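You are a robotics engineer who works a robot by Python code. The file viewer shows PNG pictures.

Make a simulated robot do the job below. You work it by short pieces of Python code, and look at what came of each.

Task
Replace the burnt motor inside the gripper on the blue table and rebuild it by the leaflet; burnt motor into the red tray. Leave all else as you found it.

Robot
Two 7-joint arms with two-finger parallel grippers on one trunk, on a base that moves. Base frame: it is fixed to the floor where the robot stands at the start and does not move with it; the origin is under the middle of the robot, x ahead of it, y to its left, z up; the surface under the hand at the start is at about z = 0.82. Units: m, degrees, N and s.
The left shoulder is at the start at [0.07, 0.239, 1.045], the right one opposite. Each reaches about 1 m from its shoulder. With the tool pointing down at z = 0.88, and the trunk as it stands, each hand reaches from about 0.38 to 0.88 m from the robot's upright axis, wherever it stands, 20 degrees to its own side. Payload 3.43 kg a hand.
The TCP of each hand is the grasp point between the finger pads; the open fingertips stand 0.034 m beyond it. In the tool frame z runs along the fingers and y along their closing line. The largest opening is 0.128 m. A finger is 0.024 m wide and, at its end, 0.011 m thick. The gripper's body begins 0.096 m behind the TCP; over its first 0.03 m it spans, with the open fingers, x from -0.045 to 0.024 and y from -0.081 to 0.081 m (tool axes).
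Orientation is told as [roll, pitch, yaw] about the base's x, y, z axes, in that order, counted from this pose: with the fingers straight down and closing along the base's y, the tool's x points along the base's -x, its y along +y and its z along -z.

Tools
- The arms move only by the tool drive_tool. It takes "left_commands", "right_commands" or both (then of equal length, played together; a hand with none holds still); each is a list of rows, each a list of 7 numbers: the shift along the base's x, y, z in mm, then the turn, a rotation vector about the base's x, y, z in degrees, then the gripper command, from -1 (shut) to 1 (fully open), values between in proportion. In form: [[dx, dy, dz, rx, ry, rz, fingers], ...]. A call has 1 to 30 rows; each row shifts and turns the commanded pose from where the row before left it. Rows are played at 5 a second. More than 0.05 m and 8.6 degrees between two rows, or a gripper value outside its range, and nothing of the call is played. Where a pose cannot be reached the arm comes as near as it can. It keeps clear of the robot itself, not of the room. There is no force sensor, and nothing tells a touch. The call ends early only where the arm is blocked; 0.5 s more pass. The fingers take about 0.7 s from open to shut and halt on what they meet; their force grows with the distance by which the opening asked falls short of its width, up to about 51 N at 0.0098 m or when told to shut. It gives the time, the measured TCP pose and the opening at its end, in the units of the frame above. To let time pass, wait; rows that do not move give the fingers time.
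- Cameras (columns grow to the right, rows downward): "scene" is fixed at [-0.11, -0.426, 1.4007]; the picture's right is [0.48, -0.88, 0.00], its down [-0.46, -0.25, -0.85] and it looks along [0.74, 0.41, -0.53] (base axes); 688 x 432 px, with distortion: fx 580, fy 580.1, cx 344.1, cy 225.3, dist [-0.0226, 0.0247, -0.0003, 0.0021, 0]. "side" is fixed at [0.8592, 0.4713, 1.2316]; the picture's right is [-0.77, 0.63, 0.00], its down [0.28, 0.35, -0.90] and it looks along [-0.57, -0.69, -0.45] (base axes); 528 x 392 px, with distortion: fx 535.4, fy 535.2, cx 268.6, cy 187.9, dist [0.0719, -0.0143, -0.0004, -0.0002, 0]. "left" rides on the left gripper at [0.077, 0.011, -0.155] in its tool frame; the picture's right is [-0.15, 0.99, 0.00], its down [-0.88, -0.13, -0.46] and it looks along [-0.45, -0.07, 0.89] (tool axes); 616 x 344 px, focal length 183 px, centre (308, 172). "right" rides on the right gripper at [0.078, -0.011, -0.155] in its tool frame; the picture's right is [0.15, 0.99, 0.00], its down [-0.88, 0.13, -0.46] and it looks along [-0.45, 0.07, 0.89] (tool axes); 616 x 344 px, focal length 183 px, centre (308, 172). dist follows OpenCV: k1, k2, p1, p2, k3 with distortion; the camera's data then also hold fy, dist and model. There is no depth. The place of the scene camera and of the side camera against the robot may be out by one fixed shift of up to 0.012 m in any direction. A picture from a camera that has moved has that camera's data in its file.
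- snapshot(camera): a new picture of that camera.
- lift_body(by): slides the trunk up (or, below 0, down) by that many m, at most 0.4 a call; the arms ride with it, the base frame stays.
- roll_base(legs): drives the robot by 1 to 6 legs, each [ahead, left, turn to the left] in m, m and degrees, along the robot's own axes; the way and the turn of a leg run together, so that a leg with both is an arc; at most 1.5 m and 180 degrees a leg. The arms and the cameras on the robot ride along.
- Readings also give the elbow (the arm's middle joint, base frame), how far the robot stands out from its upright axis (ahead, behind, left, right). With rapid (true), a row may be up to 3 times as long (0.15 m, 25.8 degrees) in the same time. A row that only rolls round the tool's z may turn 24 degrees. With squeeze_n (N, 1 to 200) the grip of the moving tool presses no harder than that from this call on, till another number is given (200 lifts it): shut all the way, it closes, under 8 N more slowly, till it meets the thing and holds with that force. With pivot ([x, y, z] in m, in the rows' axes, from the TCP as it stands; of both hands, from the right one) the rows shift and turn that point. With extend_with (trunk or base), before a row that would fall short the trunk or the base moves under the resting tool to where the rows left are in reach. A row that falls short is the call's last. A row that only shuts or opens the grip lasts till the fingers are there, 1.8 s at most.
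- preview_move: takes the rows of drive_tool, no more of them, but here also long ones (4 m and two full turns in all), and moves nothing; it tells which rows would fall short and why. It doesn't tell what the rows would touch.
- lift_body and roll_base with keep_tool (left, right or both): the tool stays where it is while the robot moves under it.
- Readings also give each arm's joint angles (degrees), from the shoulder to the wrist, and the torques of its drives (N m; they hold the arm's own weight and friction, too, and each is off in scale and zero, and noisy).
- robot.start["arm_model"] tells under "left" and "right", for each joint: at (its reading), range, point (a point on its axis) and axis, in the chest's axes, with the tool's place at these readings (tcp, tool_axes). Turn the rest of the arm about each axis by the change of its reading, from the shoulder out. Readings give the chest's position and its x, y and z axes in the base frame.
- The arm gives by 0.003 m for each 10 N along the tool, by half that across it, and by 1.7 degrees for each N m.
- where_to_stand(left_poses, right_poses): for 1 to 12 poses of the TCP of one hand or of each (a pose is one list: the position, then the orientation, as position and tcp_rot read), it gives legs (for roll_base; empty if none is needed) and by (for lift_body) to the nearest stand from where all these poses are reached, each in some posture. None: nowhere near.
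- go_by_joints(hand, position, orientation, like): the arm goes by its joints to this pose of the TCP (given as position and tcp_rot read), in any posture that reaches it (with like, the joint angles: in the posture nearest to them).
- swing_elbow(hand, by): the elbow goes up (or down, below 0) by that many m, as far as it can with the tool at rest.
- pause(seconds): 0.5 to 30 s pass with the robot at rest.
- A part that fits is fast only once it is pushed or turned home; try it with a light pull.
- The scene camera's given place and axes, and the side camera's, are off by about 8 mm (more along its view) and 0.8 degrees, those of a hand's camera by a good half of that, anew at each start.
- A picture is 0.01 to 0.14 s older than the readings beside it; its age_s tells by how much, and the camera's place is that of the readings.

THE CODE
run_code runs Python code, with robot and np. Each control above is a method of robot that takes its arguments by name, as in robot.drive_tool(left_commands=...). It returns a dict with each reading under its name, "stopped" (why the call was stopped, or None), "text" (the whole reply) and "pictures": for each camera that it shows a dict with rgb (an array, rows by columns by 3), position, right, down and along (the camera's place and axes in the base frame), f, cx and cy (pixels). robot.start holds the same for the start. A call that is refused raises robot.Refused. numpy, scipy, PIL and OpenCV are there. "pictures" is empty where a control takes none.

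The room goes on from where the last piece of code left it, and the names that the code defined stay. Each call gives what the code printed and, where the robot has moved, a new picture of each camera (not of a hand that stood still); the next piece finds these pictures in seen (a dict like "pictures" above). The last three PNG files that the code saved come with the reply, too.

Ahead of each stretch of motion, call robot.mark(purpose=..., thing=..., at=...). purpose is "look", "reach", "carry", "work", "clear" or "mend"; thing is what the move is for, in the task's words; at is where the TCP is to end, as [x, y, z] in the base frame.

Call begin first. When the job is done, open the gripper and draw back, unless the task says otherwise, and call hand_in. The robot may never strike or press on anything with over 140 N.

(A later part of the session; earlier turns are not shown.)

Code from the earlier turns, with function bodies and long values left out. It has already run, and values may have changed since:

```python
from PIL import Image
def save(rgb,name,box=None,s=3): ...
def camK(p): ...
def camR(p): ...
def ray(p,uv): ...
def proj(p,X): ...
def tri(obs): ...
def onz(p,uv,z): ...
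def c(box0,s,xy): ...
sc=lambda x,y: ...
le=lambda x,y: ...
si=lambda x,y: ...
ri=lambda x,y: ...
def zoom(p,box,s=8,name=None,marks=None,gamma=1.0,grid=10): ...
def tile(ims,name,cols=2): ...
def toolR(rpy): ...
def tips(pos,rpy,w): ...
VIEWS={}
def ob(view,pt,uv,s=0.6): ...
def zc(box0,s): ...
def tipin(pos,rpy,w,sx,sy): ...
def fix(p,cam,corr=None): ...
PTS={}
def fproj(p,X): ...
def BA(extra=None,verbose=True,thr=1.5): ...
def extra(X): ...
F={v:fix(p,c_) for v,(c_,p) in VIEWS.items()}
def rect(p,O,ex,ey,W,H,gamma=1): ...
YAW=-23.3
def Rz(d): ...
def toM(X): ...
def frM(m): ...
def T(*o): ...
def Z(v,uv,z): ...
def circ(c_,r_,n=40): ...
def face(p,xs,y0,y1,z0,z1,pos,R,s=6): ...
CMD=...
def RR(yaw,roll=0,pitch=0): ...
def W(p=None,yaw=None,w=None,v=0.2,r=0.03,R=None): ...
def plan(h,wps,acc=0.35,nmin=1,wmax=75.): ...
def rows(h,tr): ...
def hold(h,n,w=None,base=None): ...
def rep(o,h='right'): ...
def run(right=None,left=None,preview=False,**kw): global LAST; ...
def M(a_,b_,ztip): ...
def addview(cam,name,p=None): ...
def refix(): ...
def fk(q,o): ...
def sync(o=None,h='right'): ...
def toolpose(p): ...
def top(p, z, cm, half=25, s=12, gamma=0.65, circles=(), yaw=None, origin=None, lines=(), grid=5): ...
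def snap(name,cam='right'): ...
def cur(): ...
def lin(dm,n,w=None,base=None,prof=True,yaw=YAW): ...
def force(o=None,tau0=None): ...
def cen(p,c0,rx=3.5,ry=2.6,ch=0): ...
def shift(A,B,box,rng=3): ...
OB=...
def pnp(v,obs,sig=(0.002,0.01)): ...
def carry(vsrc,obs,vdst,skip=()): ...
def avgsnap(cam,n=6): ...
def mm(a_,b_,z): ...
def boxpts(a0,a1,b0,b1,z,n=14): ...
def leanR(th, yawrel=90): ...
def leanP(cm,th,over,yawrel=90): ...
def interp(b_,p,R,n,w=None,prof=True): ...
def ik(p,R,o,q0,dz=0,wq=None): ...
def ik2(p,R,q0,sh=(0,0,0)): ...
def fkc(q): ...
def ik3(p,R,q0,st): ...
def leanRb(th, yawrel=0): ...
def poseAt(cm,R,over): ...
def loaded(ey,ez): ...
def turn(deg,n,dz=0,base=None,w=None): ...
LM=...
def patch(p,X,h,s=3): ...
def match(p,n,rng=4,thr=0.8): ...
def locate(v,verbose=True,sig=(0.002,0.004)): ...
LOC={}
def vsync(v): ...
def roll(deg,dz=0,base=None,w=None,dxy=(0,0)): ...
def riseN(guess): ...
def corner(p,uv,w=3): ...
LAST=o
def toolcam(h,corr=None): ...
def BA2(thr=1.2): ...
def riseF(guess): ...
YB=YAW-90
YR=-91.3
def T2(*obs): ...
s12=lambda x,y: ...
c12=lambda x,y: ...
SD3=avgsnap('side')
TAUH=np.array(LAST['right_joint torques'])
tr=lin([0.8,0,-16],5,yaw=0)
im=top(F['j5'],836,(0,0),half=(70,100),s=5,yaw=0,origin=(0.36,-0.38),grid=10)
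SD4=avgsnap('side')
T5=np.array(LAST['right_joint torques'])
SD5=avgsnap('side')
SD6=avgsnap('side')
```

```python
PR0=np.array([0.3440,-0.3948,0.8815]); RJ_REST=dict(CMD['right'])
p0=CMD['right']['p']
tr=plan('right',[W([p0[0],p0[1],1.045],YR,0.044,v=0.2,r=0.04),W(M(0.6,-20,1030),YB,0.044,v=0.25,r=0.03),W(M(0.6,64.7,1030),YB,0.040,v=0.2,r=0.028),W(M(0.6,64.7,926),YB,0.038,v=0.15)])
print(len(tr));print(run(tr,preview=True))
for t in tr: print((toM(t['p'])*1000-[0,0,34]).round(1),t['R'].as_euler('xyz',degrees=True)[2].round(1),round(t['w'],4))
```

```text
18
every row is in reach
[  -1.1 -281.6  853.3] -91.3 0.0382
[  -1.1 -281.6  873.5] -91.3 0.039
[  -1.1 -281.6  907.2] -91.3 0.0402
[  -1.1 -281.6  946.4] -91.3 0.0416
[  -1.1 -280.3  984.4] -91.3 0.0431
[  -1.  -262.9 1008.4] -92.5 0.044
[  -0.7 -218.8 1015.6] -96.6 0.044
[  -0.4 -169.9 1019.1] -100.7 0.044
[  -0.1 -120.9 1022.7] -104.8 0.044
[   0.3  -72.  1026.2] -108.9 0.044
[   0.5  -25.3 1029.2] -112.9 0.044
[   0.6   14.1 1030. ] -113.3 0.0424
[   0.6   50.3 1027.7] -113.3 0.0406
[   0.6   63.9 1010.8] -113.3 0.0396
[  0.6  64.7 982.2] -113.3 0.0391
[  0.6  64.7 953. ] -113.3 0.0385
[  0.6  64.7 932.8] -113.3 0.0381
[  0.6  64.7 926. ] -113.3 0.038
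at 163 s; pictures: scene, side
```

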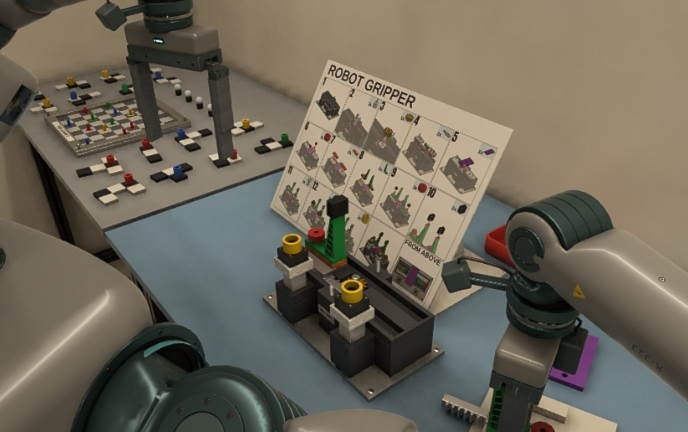

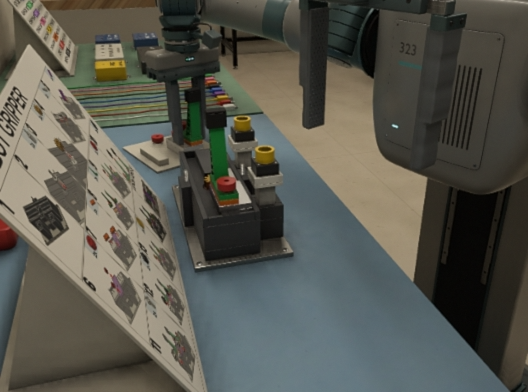

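```python
robot.mark(purpose='reach',thing='left jaw (rack with finger)',at=M(0.6,64.7,903).tolist())
o=run(tr);p=snap('k1');print(toM(toolpose(VIEWS['k1'][1])[0])*1000-[0,0,34])
print(list(LM.keys()))
for n in ['nutR','pinR']:
    if n in LM: print(n,PTS[n])
r=locate('k1')
print(OB.get('k1'))
zoom(F['k1'],(180,20,440,230),5,'z.png',gamma=0.7,marks=[fproj(F['k1'],PTS[n][None])[0] for n in PTS])
```

```text
t=167.5 stop=None pos=[ 0.4812 -0.0764  0.961 ] M=[ -0.7  66.  961. ] err=[-0.6  1.7  1. ] rot=[0.0, -0.1, -113.4] w=0.038
   q=[122.3, 26.6, -104.5, 116.3, -63.8, 78.9, 16.8] tau=[23.57, -0.1, 8.42, -3.88, -0.09, -0.01, -0.26]
[  1.6949  64.7071 927.8216]
['nutL', 'nutR', 'yelL', 'yelR', 'cR1', 'cR3', 'cR4', 'cL1', 'cL4', 'cL2', 'scNL', 'scNR', 'pinR', 'pinL', 'plNL', 'plNR', 'scFL', 'scFR', 'plFL', 'cR2', 'cL3', 'plFR', 'studN', 'studF']
nutR [ 0.4196 -0.2219  0.9298]
pinR [ 0.4294 -0.199   0.9156]
k1 tips [  0.   66.1 928.8] rpy [   0.09   -0.11 -113.32] rms 0.22 5 | minus cmd [-0.6  1.4  2.8]
{'scNL': array([261.4991,  84.6348]), 'pinL': array([306.9555, 147.2146]), 'plNL': array([254.0353,  78.2909]), 'plFL': array([348.5463,  92.494 ]), 'cL3': array([260.9308, 140.9152])}
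at 168 s; pictures: scene, right, side, z.png
```

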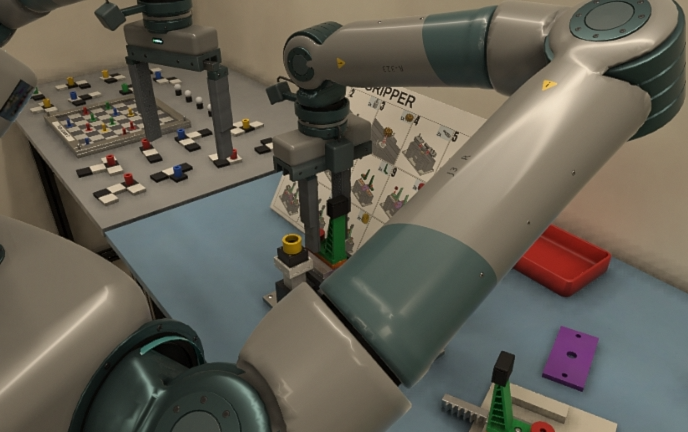

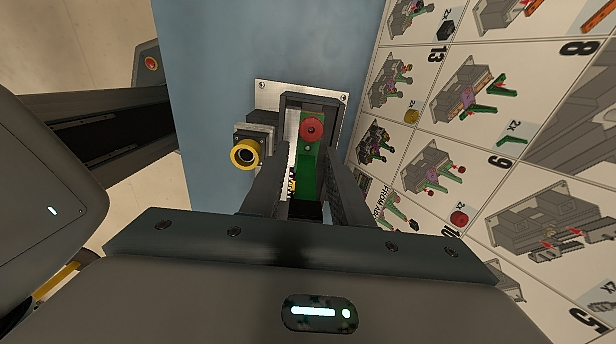

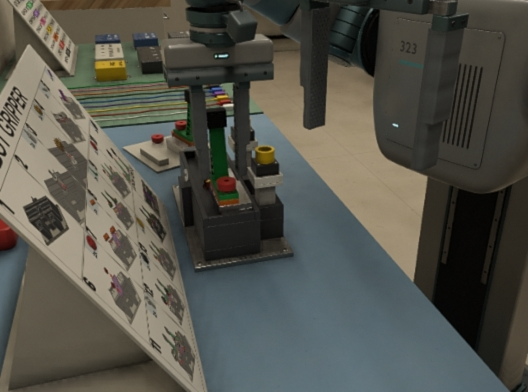

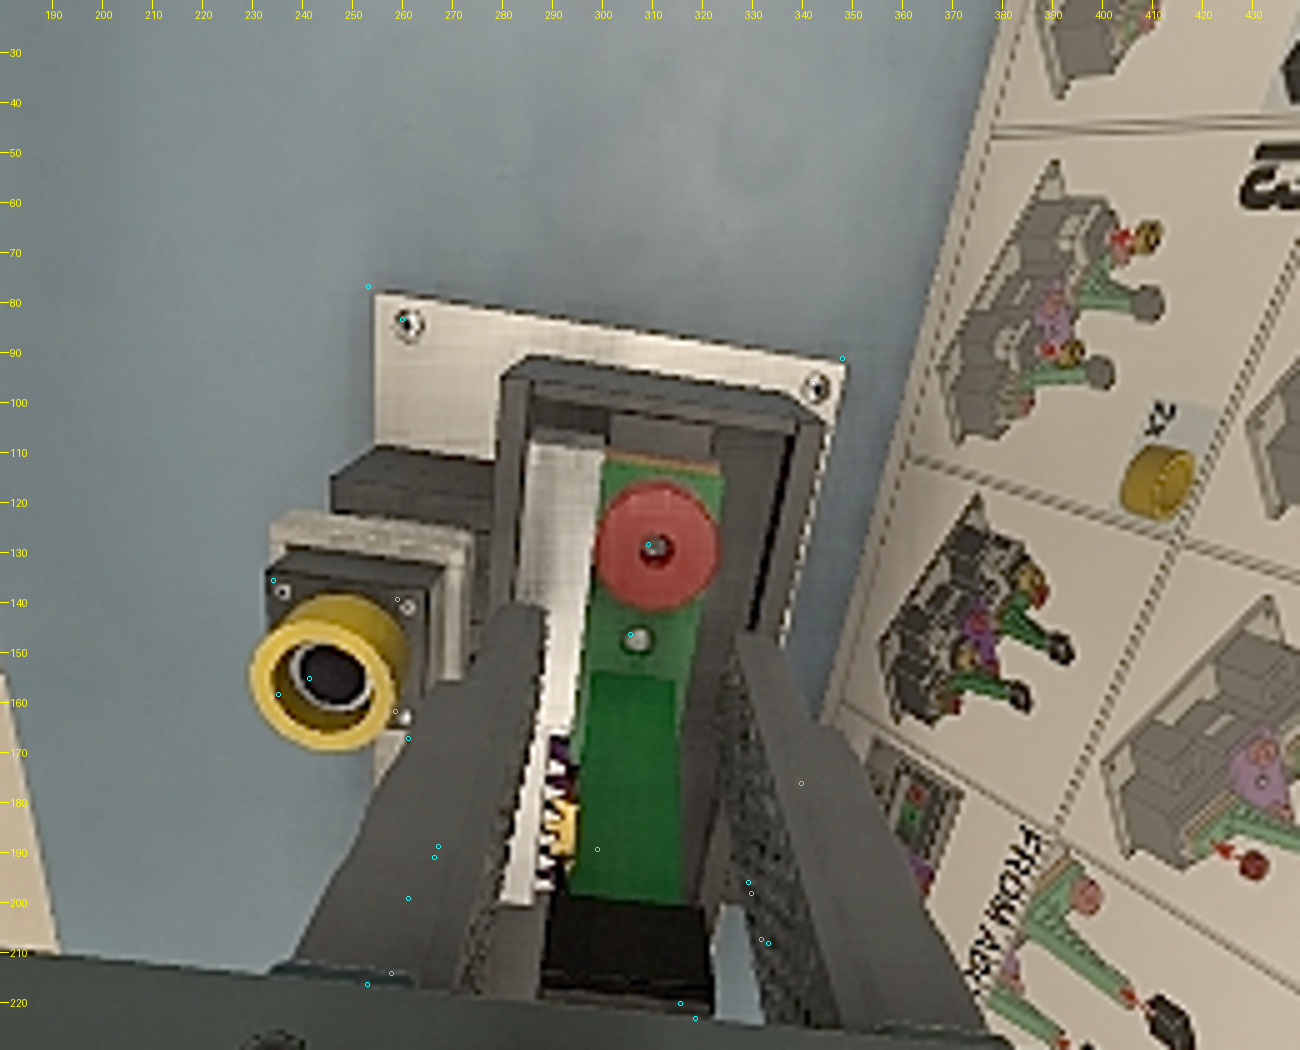

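```python
o=run(lin([0.5,-1.4,-24.3],5));p=snap('k2');print(toM(toolpose(VIEWS['k2'][1])[0])*1000-[0,0,34])
r=locate('k2');print(OB.get('k2'))
for n in ['nutL','pinL']: print(n,(toM(PTS[n])*1000).round(1))
zoom(F['k2'],(200,40,420,230),6,'z.png',gamma=0.7,marks=[fproj(LOC['k2'][0],PTS[n][None])[0] for n in PTS] if 'k2' in LOC else None)
```

```text
t=168.9 stop=None pos=[ 0.4815 -0.0806  0.9367] M=[  1.3  62.3 936.7] err=[-0.2 -1.   1. ] rot=[0.0, -0.2, -113.4] w=0.038
   q=[120.3, 27.0, -105.7, 117.9, -66.6, 77.3, 17.9] tau=[23.89, -0.18, 8.68, -3.28, -0.08, -0.14, -0.18]
[  2.0328  63.1197 904.1053]
k2 tips [  1.8  62.7 904.8] rpy [   0.23   -0.15 -113.34] rms 0.13 4 | minus cmd [ 0.7 -0.6  3.1]
{'pinL': array([305.7719, 152.224 ]), 'plNL': array([247.8455,  75.2221]), 'plFL': array([351.4062,  90.9515]), 'cL3': array([252.6852, 145.5863])}
nutL [  1.1  93.3 929.8]
pinL [  0.8  68.6 915.1]
at 169 s; pictures: scene, right, side, z.png
```

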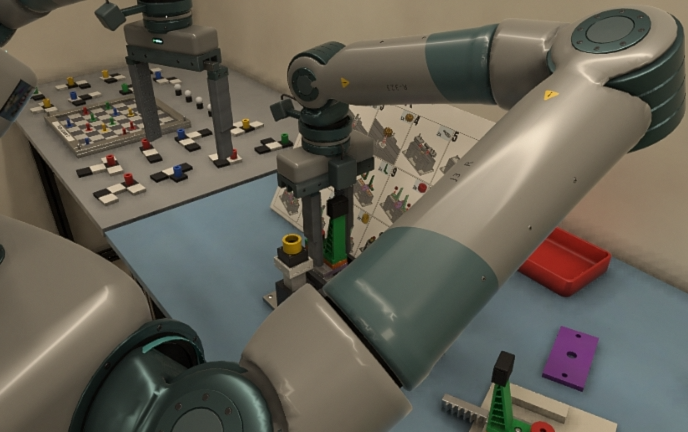

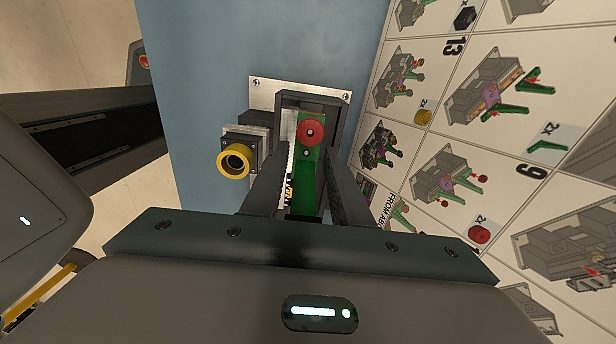

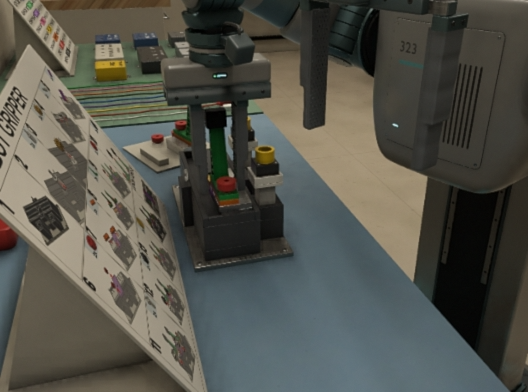

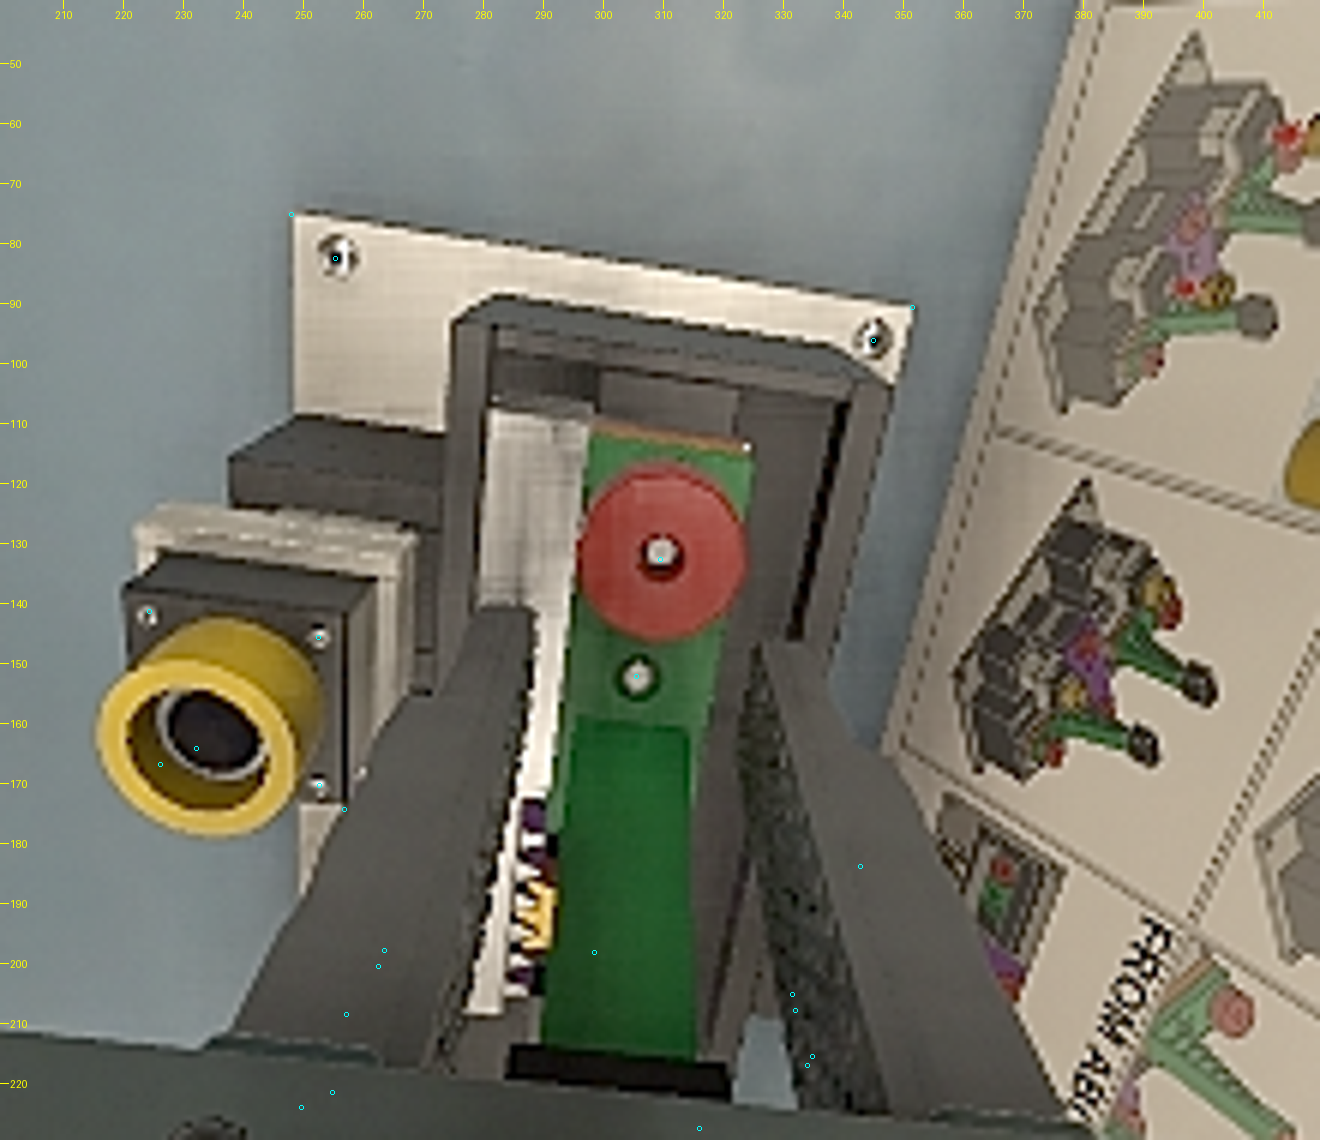

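```python
t1=lin([-0.8,0.8,-0.6],1,w=0.031)
o=run(t1+hold('right',1,0.0,t1[-1]));p=snap('k3');print(toM(toolpose(VIEWS['k3'][1])[0])*1000-[0,0,34])
r=locate('k3');print(OB.get('k3'));TK=np.array(LAST['right_joint torques'])
K3=avgsnap('right');SDK=avgsnap('side');LK=avgsnap('left')
zoom(K3,(200,40,420,230),6,'z.png',gamma=0.7)
Image.fromarray(LK['rgb']).resize((1232,688),Image.BICUBIC).save('t.png')
```

```text
t=169.4 stop=None pos=[ 0.4812 -0.0801  0.9368] M=[  0.8  62.6 936.8] err=[-0.1 -1.6  1.7] rot=[0.0, -0.2, -113.4] w=0.0253
   q=[120.3, 26.9, -105.7, 117.8, -66.5, 77.3, 17.9] tau=[23.24, -1.44, 8.45, -4.18, -0.43, -0.39, -0.24]
[  1.9736  63.8526 903.4149]
k3 tips [  1.5  63.2 905.5] rpy [   0.08   -0.33 -113.19] rms 0.4 7 | minus cmd [ 1.2 -0.9  4.4]
{'yelL': array([233.1779, 164.3942]), 'cR3': array([232.216, 246.909]), 'scNL': array([256.4312,  82.4633]), 'pinL': array([306.9627, 152.4223]), 'plNL': array([248.5001,  75.6994]), 'plFL': array([351.9694,  91.0297]), 'cL3': array([253.0007, 145.6938])}
at 169 s; pictures: scene, right, side, z.png, t.png
```

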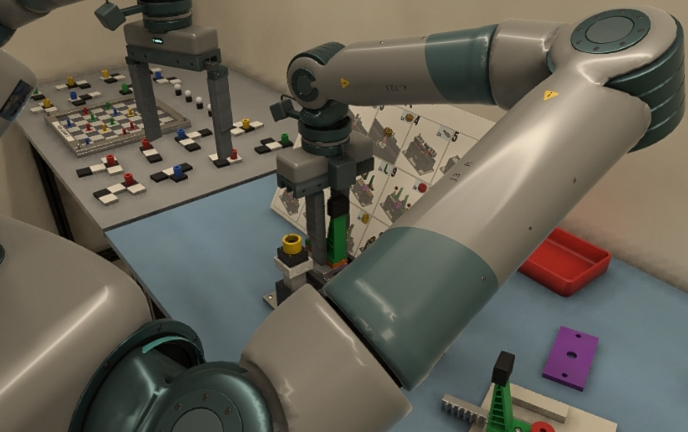

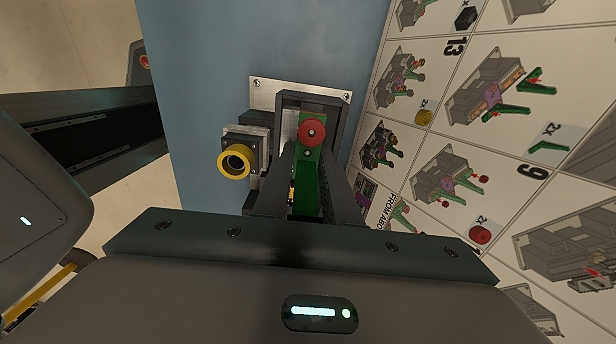

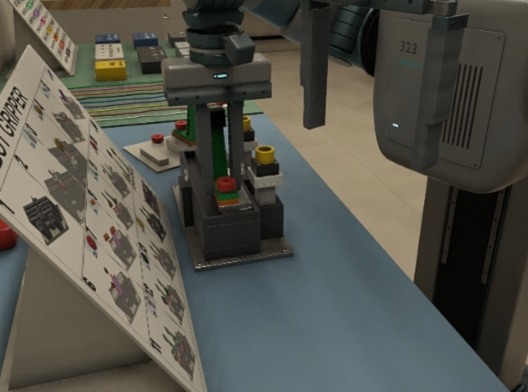

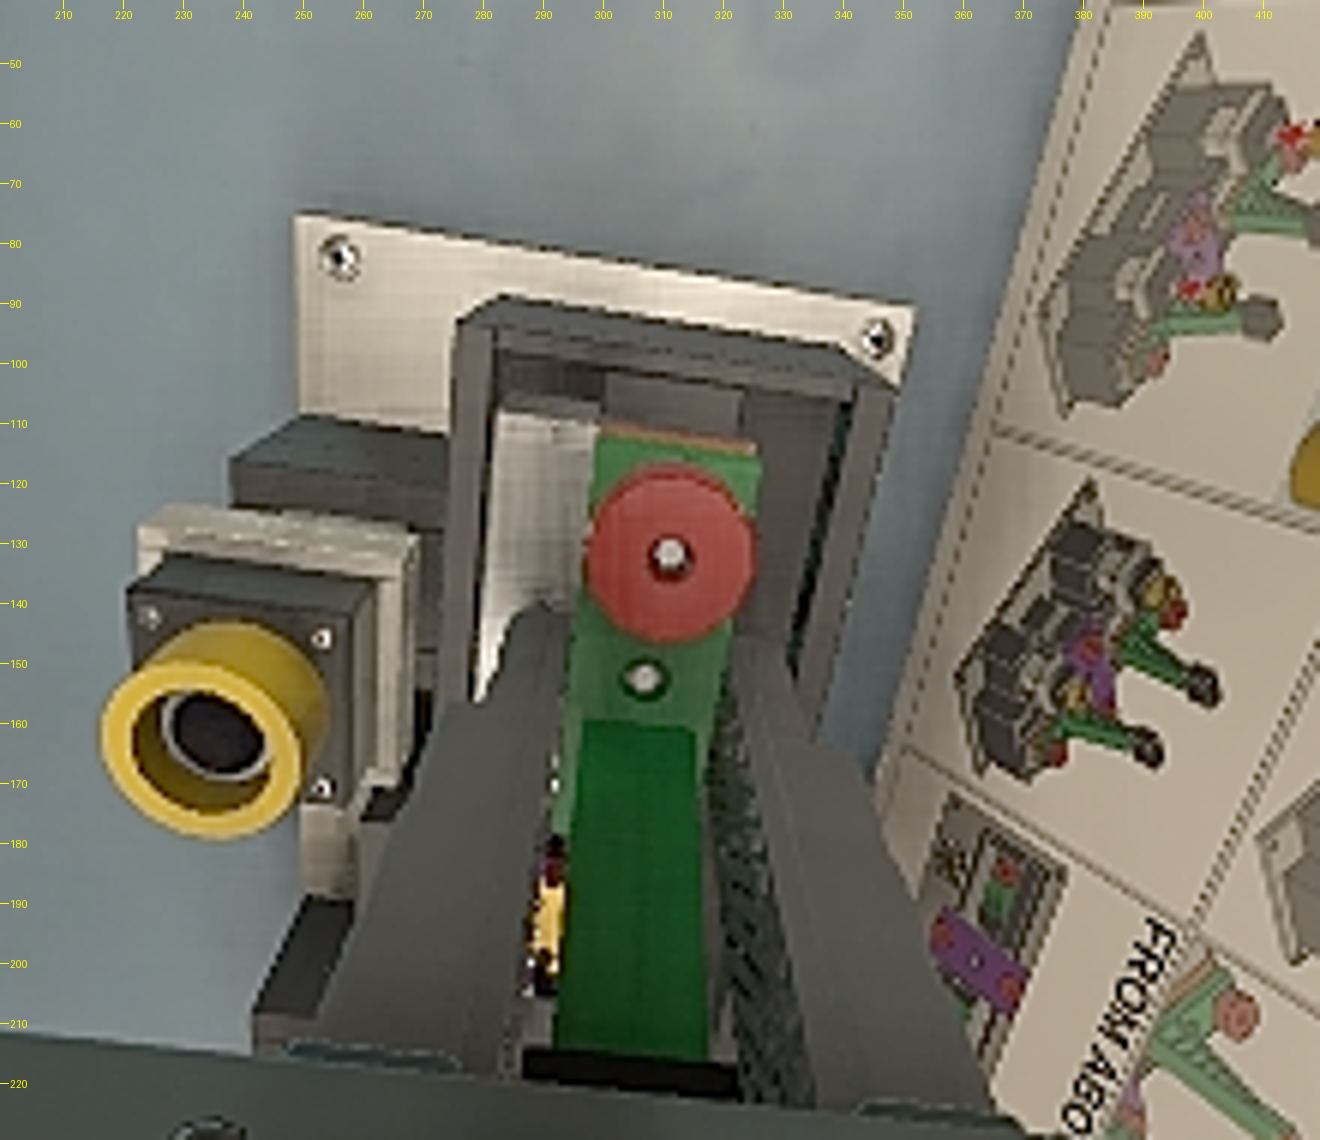

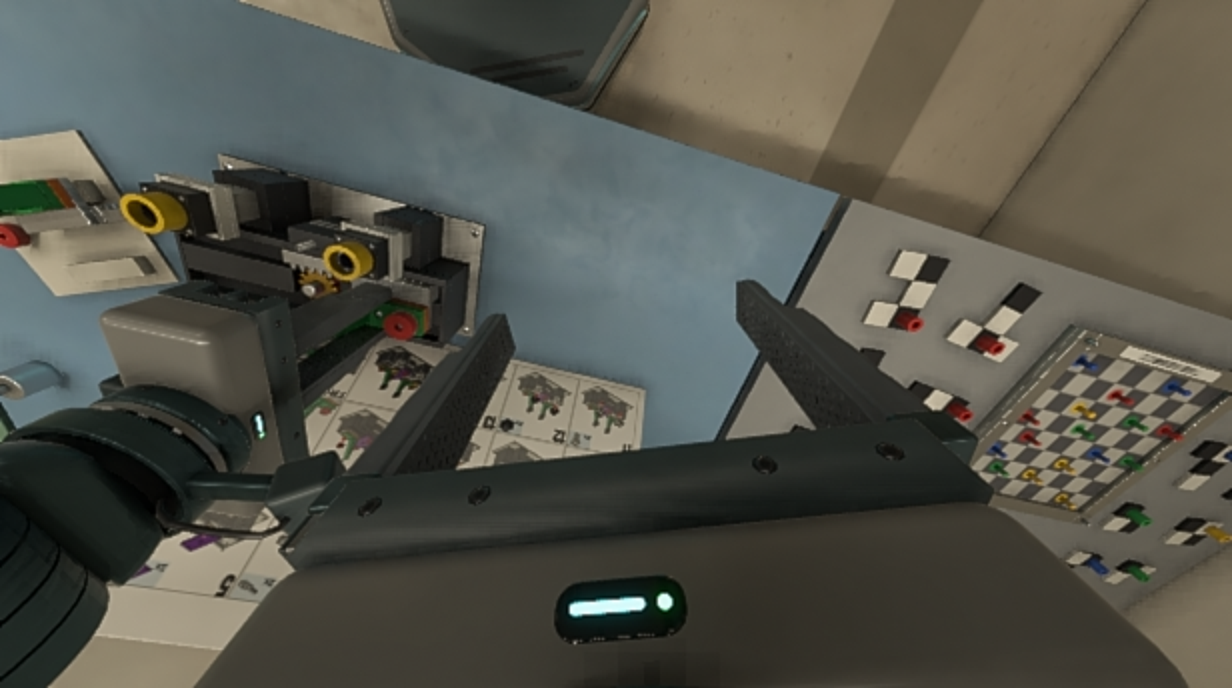

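```python
PL=np.array([0.4200,-0.4050,0.8825]); LJ_SEAT=dict(CMD['right'])
robot.mark(purpose='carry',thing='left jaw: to the far rail on the mat',at=PL.tolist())
c0=cur();print(c0)
tr=plan('right',[W(M(c0[0],c0[1],920),YB,v=0.035,r=0.0),W(M(c0[0],c0[1],950),YB,v=0.08,r=0.014),W(M(12,0,955),YB+4,v=0.17,r=0.03),W(M(40,-130,955),YR,v=0.17,r=0.03),
   W([PL[0]+0.002,PL[1],0.965],YR,v=0.17,r=0.04),W(PL+[0,0,0.020],YR,v=0.08)])
print(len(tr));print(run(tr,preview=True))
for t in tr:
    Rm=(t['R']*RR(YB).inv()).as_matrix()@Rz(YAW); tail=t['p']+Rm@np.array([-0.030,-0.090,0]); co=t['p']+Rm@np.array([-0.030,0.043,0])
    print((toM(t['p'])*1000-[0,0,34]).round(1),t['R'].as_euler('xyz',degrees=True)[2].round(1),'tail',tail[:2].round(3),(toM(tail)*1000)[:2].round(0),'corner',(toM(co)*1000)[:2].round(0))
```

```text
[  0.3  64.1 901.1]
21
every row is in reach
[  0.3  64.1 906. ] -113.3 tail [ 0.418 -0.149] [-30. -26.] corner [-30. 107.]
[  0.3  64.1 912.7] -113.3 tail [ 0.418 -0.149] [-30. -26.] corner [-30. 107.]
[  0.3  64.1 919.3] -113.3 tail [ 0.418 -0.149] [-30. -26.] corner [-30. 107.]
[  0.3  64.1 930.8] -113.3 tail [ 0.418 -0.149] [-30. -26.] corner [-30. 107.]
[  0.6  62.3 944.4] -113.3 tail [ 0.418 -0.151] [-29. -28.] corner [-29. 105.]
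[  2.9  49.6 951.1] -112.4 tail [ 0.416 -0.165] [-26. -41.] corner [-28.  92.]
[  8.3  20.2 953.4] -110.6 tail [ 0.412 -0.196] [-17. -71.] corner [-24.  62.]
[ 14.6 -11.6 954.8] -107.7 tail [ 0.409 -0.23 ] [  -6. -104.] corner [-19.  28.]
[ 21.3 -43.2 955. ] -103.3 tail [ 0.408 -0.266] [   7. -137.] corner [-16.  -6.]
[ 28.1 -74.9 955. ] -98.9 tail [ 0.408 -0.301] [  21. -170.] corner [-12. -41.]
[  35.  -106.5  954.9] -94.5 tail [ 0.409 -0.336] [  35. -201.] corner [ -7. -75.]
[  42.3 -137.9  952.8] -91.3 tail [ 0.408 -0.37 ] [  48. -233.] corner [  -2. -109.]
[  50.5 -168.7  947.8] -91.3 tail [ 0.403 -0.402] [  56. -263.] corner [   7. -140.]
[  58.8 -199.5  942.1] -91.3 tail [ 0.399 -0.433] [  65. -294.] corner [  15. -171.]
[  66.9 -229.7  935.9] -91.3 tail [ 0.394 -0.464] [  73. -324.] corner [  23. -201.]
[  71.4 -247.2  925.6] -91.3 tail [ 0.391 -0.482] [  77. -342.] corner [  28. -219.]
[  73.1 -254.3  915.9] -91.3 tail [ 0.39  -0.489] [  79. -349.] corner [  29. -226.]
[  73.8 -258.4  904. ] -91.3 tail [ 0.389 -0.493] [  80. -353.] corner [  30. -230.]
[  73.7 -259.7  889.8] -91.3 tail [ 0.389 -0.494] [  80. -354.] corner [  30. -231.]
[  73.3 -259.9  874.9] -91.3 tail [ 0.388 -0.494] [  79. -355.] corner [  29. -231.]
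[  73.1 -260.   868.5] -91.3 tail [ 0.388 -0.494] [  79. -355.] corner [  29. -231.]
at 169 s; pictures: scene, side
```

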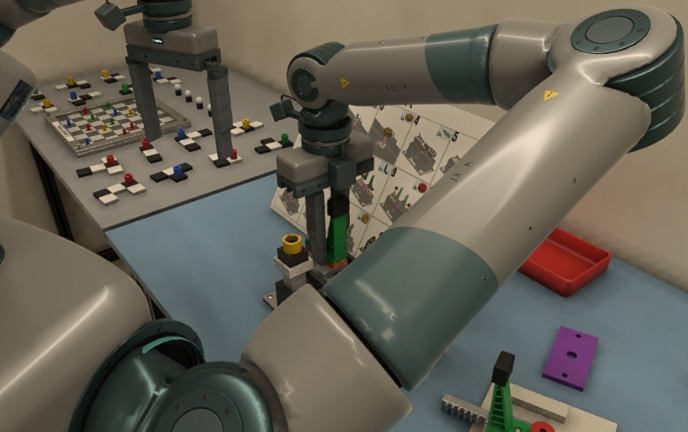

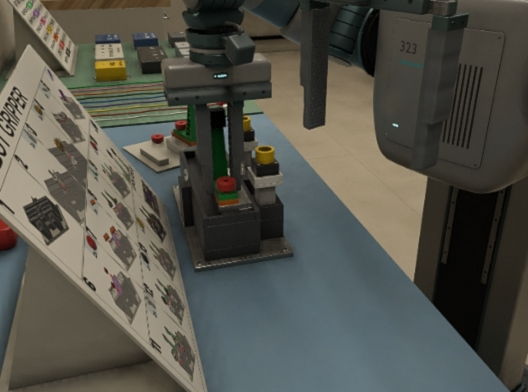

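```python
o=run(tr);p=snap('k4');print(toolpose(VIEWS['k4'][1])[0])
TAUH=np.array(LAST['right_joint torques'])
print('in hand',shift(K3,F['k4'],(296,112,326,160)))
tile([top(F['k4'],836,(0,0),half=(70,110),s=5,yaw=0,origin=(0.39,-0.42),grid=10),top(F['k4'],856,(0,0),half=(70,110),s=5,yaw=0,origin=(0.39,-0.42),grid=10)],'t.png',1)
SC4=avgsnap('scene');SD7=avgsnap('side')
tile([zoom(SC4,(420,320,660,432),5,gamma=0.7),zoom(SD7,(90,70,290,180),6,gamma=0.6)],'z.png',1)
```

```text
t=174.8 stop=None pos=[ 0.4219 -0.405   0.9035] M=[  74.8 -259.2  903.5] err=[1.9 0.  1. ] rot=[-0.3, 0.0, -91.3] w=0.0253
   q=[119.0, 76.4, -105.6, 128.9, -76.9, 95.7, -36.7] tau=[14.46, -9.22, 9.7, -1.8, 0.16, -0.1, -0.17]
[ 0.4223 -0.4063  0.9042]
in hand [-0.16  0.13]
at 175 s; pictures: scene, right, side, t.png, z.png
```

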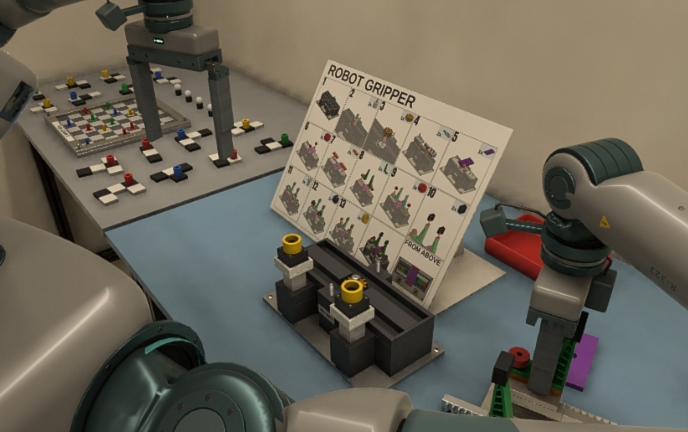

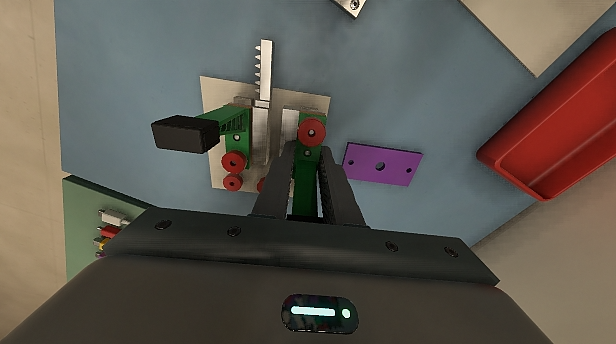

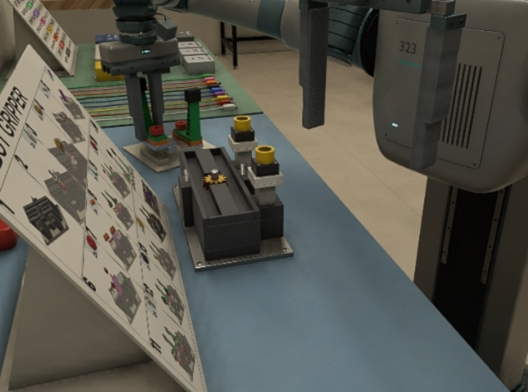

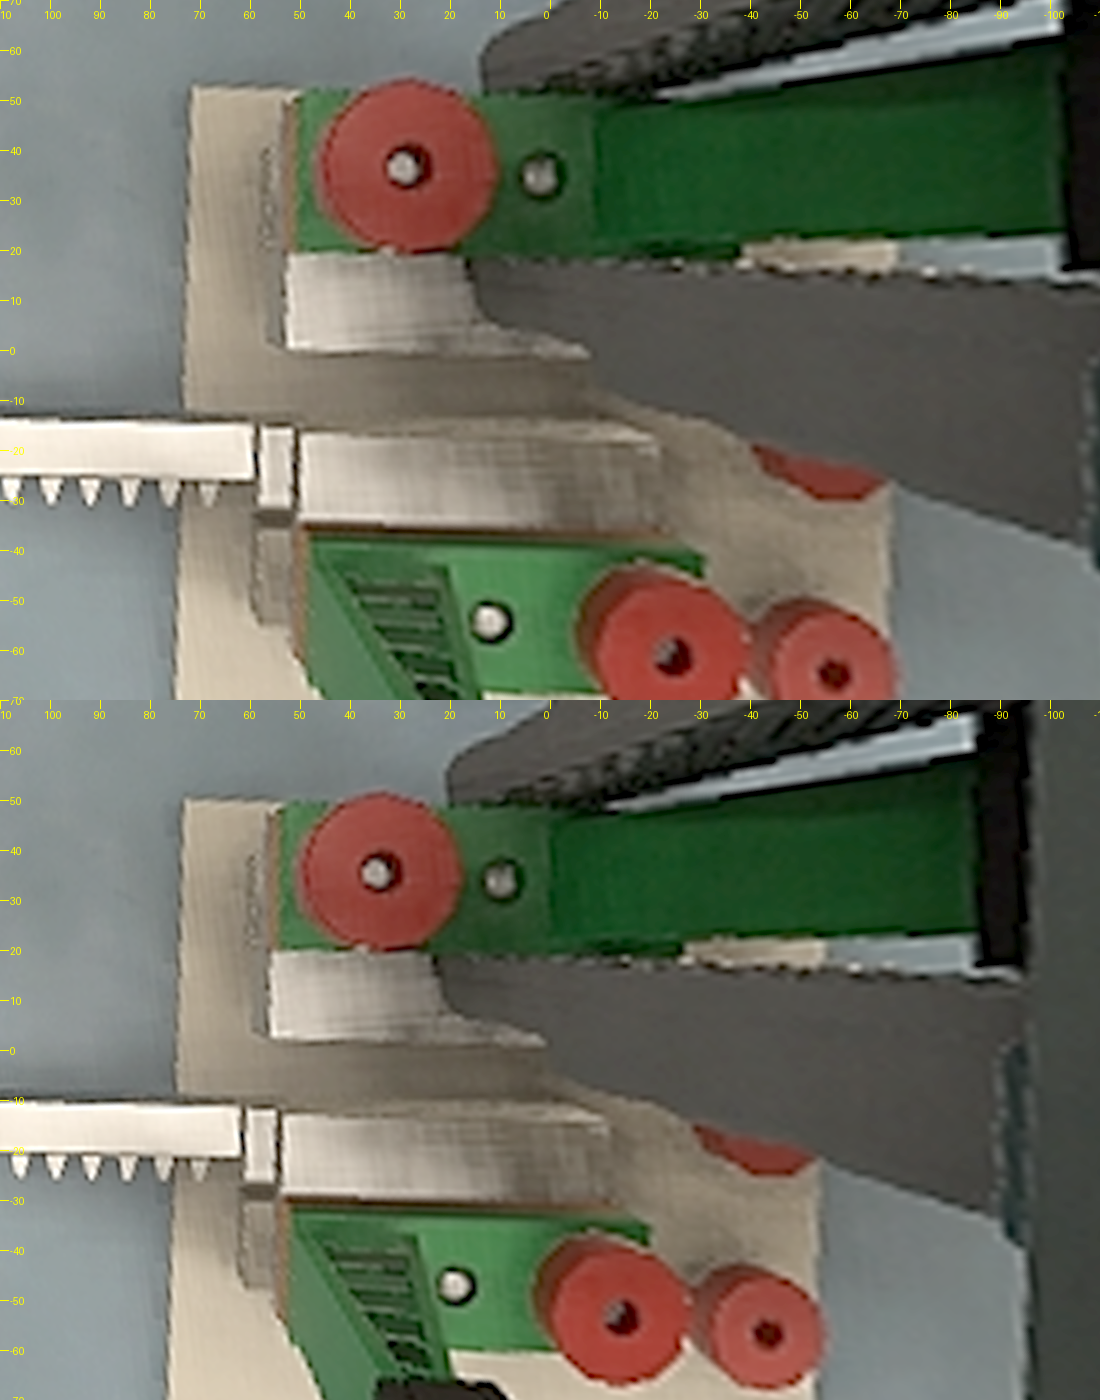

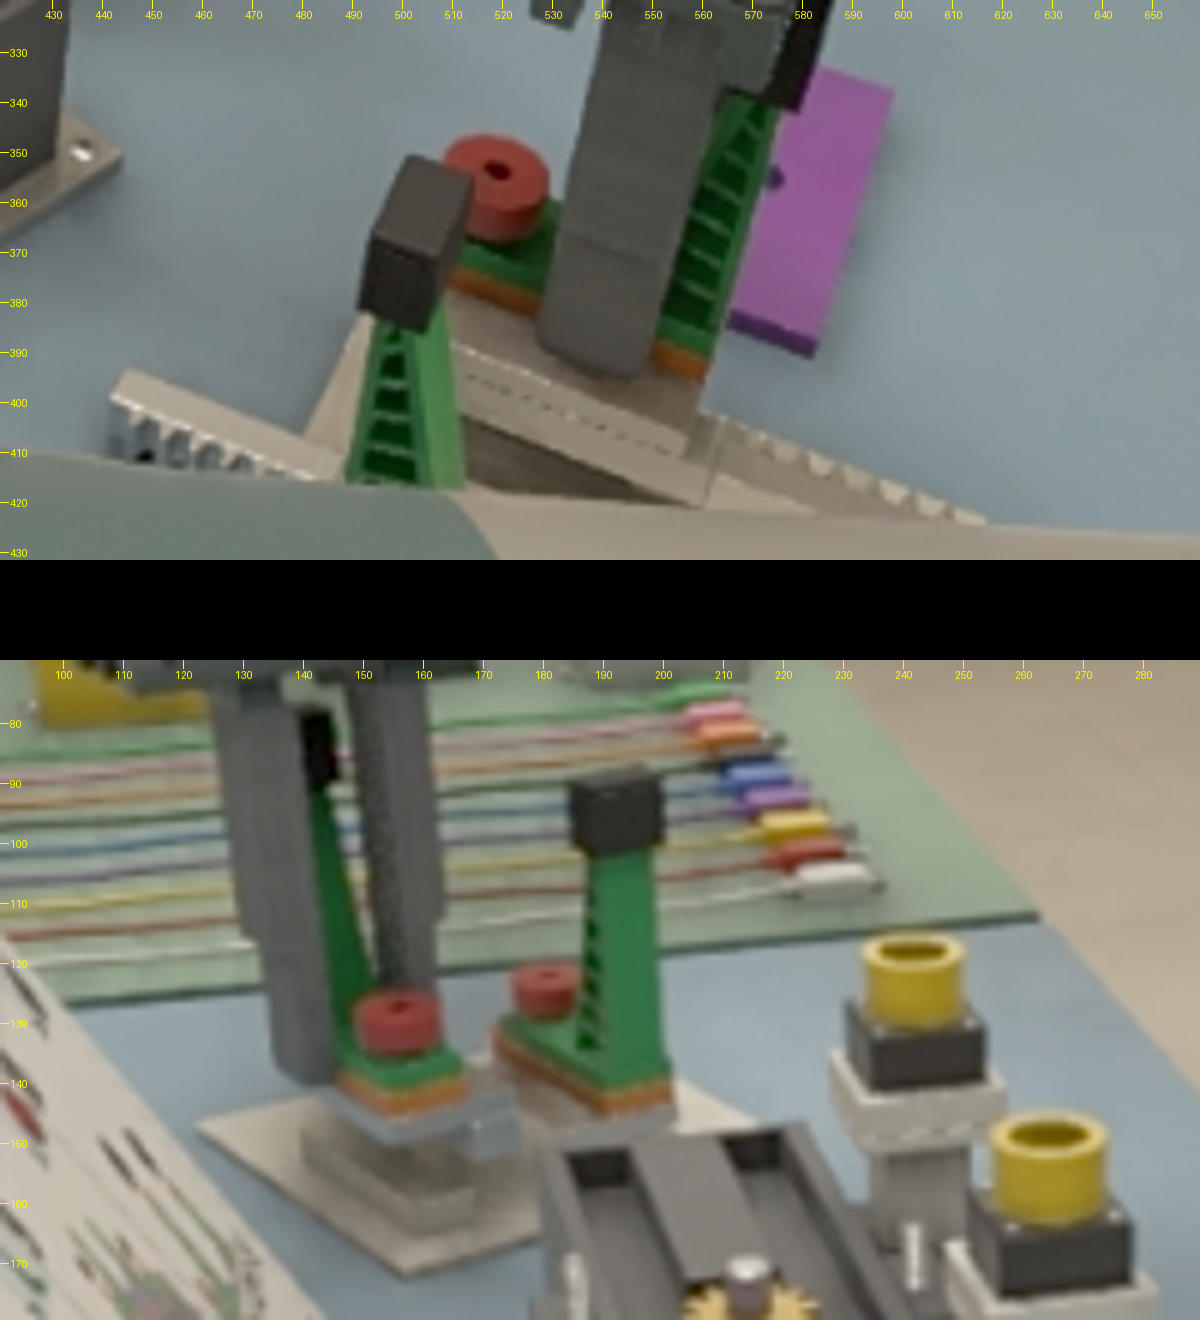

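```python
o=run(lin([-1.0,0.3,-21.3],6,yaw=0));p=snap('k5');print(toolpose(VIEWS['k5'][1])[0],force(tau0=TAUH))
SD8=avgsnap('side');print('side',shift(SD7,SD8,(146,122,168,146),rng=12))
print('in hand',shift(F['k4'],F['k5'],(296,112,326,160)))
SC5=avgsnap('scene')
tile([zoom(SC5,(420,320,660,432),5,gamma=0.7),zoom(SD8,(90,70,290,180),6,gamma=0.6)],'z.png',1)
```

```text
t=176.6 stop=None pos=[ 0.4203 -0.4055  0.8823] M=[  73.6 -260.3  882.3] err=[ 1.3 -0.8  1.1] rot=[-0.3, 0.0, -91.3] w=0.0253
   q=[119.2, 76.7, -109.3, 130.0, -79.2, 93.0, -36.4] tau=[14.33, -9.16, 9.27, -2.02, -0.06, 0.03, -0.19]
[ 0.4208 -0.4064  0.8839] [ 0.8 -0.7 -0.9]
side [ 2.19 10.57]
in hand [-0.1  -0.04]
at 177 s; pictures: scene, right, side, z.png
```

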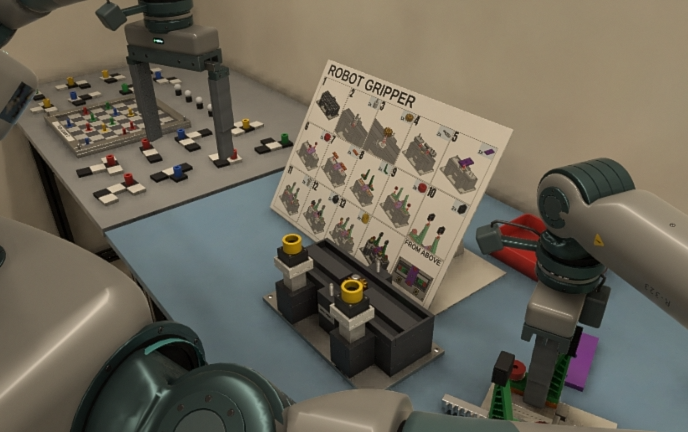

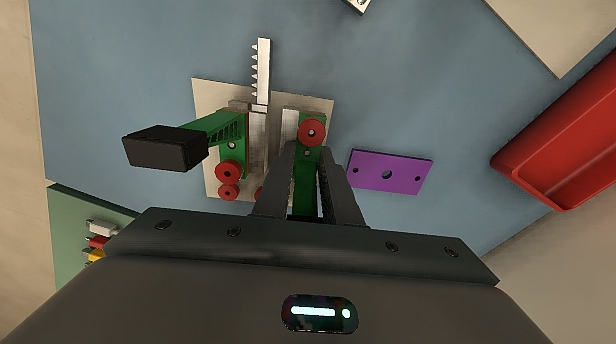

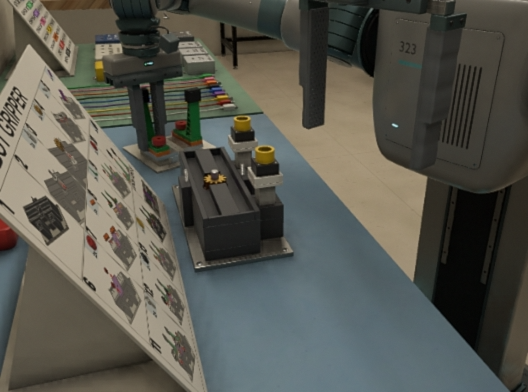

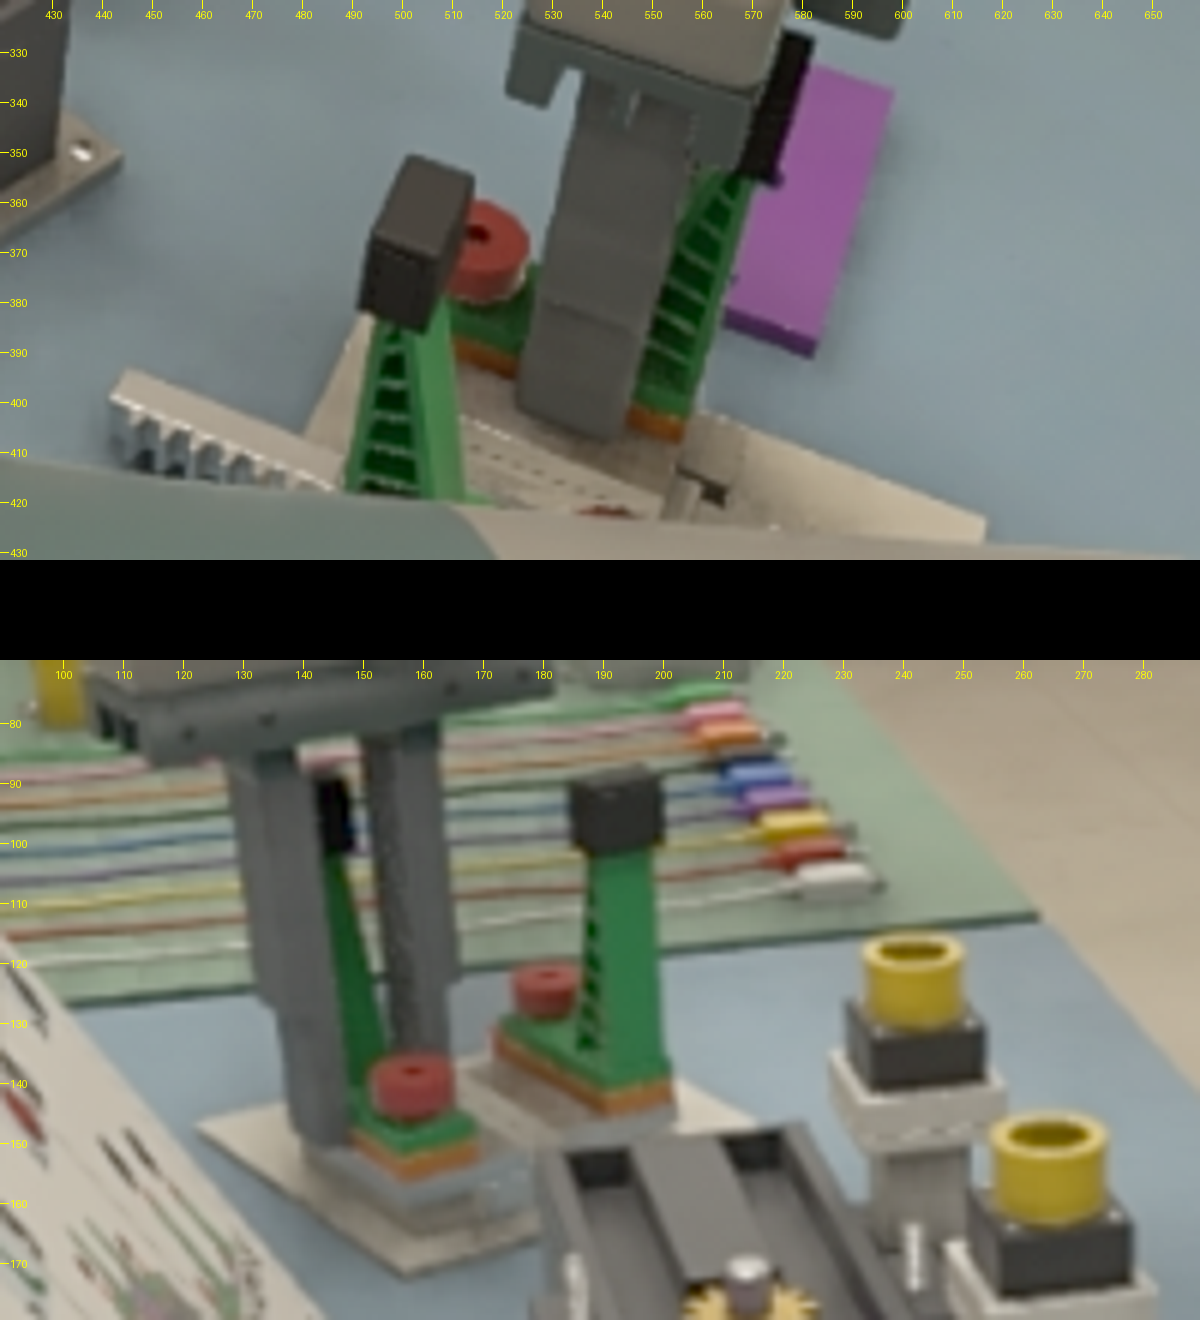

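```python
t1=lin([0,0,-1.2],1,yaw=0)
o=run(t1+hold('right',1,None,t1[-1]));SD9=avgsnap('side');print('side',shift(SD8,SD9,(148,133,170,157)))
robot.mark(purpose='clear',thing='left jaw on the far rail',at=[0.4205,-0.405,1.01])
o=run(hold('right',1,0.024)+hold('right',2,0.038));p=snap('k6');print(toolpose(VIEWS['k6'][1])[0])
SD10=avgsnap('side');print('side',shift(SD9,SD10,(150,133,170,157)))
print('in hand',shift(F['k5'],F['k6'],(296,112,326,160)),'other',shift(F['k5'],F['k6'],(215,130,250,200)))
tile([zoom(F['k5'],(200,60,380,230),4,gamma=0.7),zoom(F['k6'],(200,60,380,230),4,gamma=0.7)],'t.png',2)
LJ_REST=dict(CMD['right'])
LP=avgsnap('left');tile([zoom(LP,(110,100,230,180),8,gamma=0.6),zoom(SD10,(175,150,255,210),10,gamma=0.55)],'z.png',1)
```

```text
t=177.2 stop=None pos=[ 0.4181 -0.4037  0.8818] M=[  70.8 -259.5  881.8] err=[-0.9  1.   1.8] rot=[-0.1, -0.1, -91.2] w=0.0253
   q=[119.2, 76.7, -109.2, 130.3, -79.3, 93.0, -36.1] tau=[13.51, -9.16, 9.04, -1.34, 0.28, -0.16, -0.19]
side [0.44 0.22]
t=177.9 stop=None pos=[ 0.42   -0.4028  0.8806] M=[  72.2 -258.   880.6] err=[1.  1.9 0.6] rot=[-0.2, 0.0, -91.2] w=0.0377
   q=[119.0, 76.6, -109.3, 130.2, -79.4, 92.8, -36.1] tau=[13.72, -8.71, 8.9, -1.9, 0.03, -0.09, -0.24]
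[ 0.419  -0.4047  0.8823]
side [ 1.92 -0.03]
in hand [-0.69  0.23] other [-0.04  1.71]
at 178 s; pictures: scene, right, side, t.png, z.png
```

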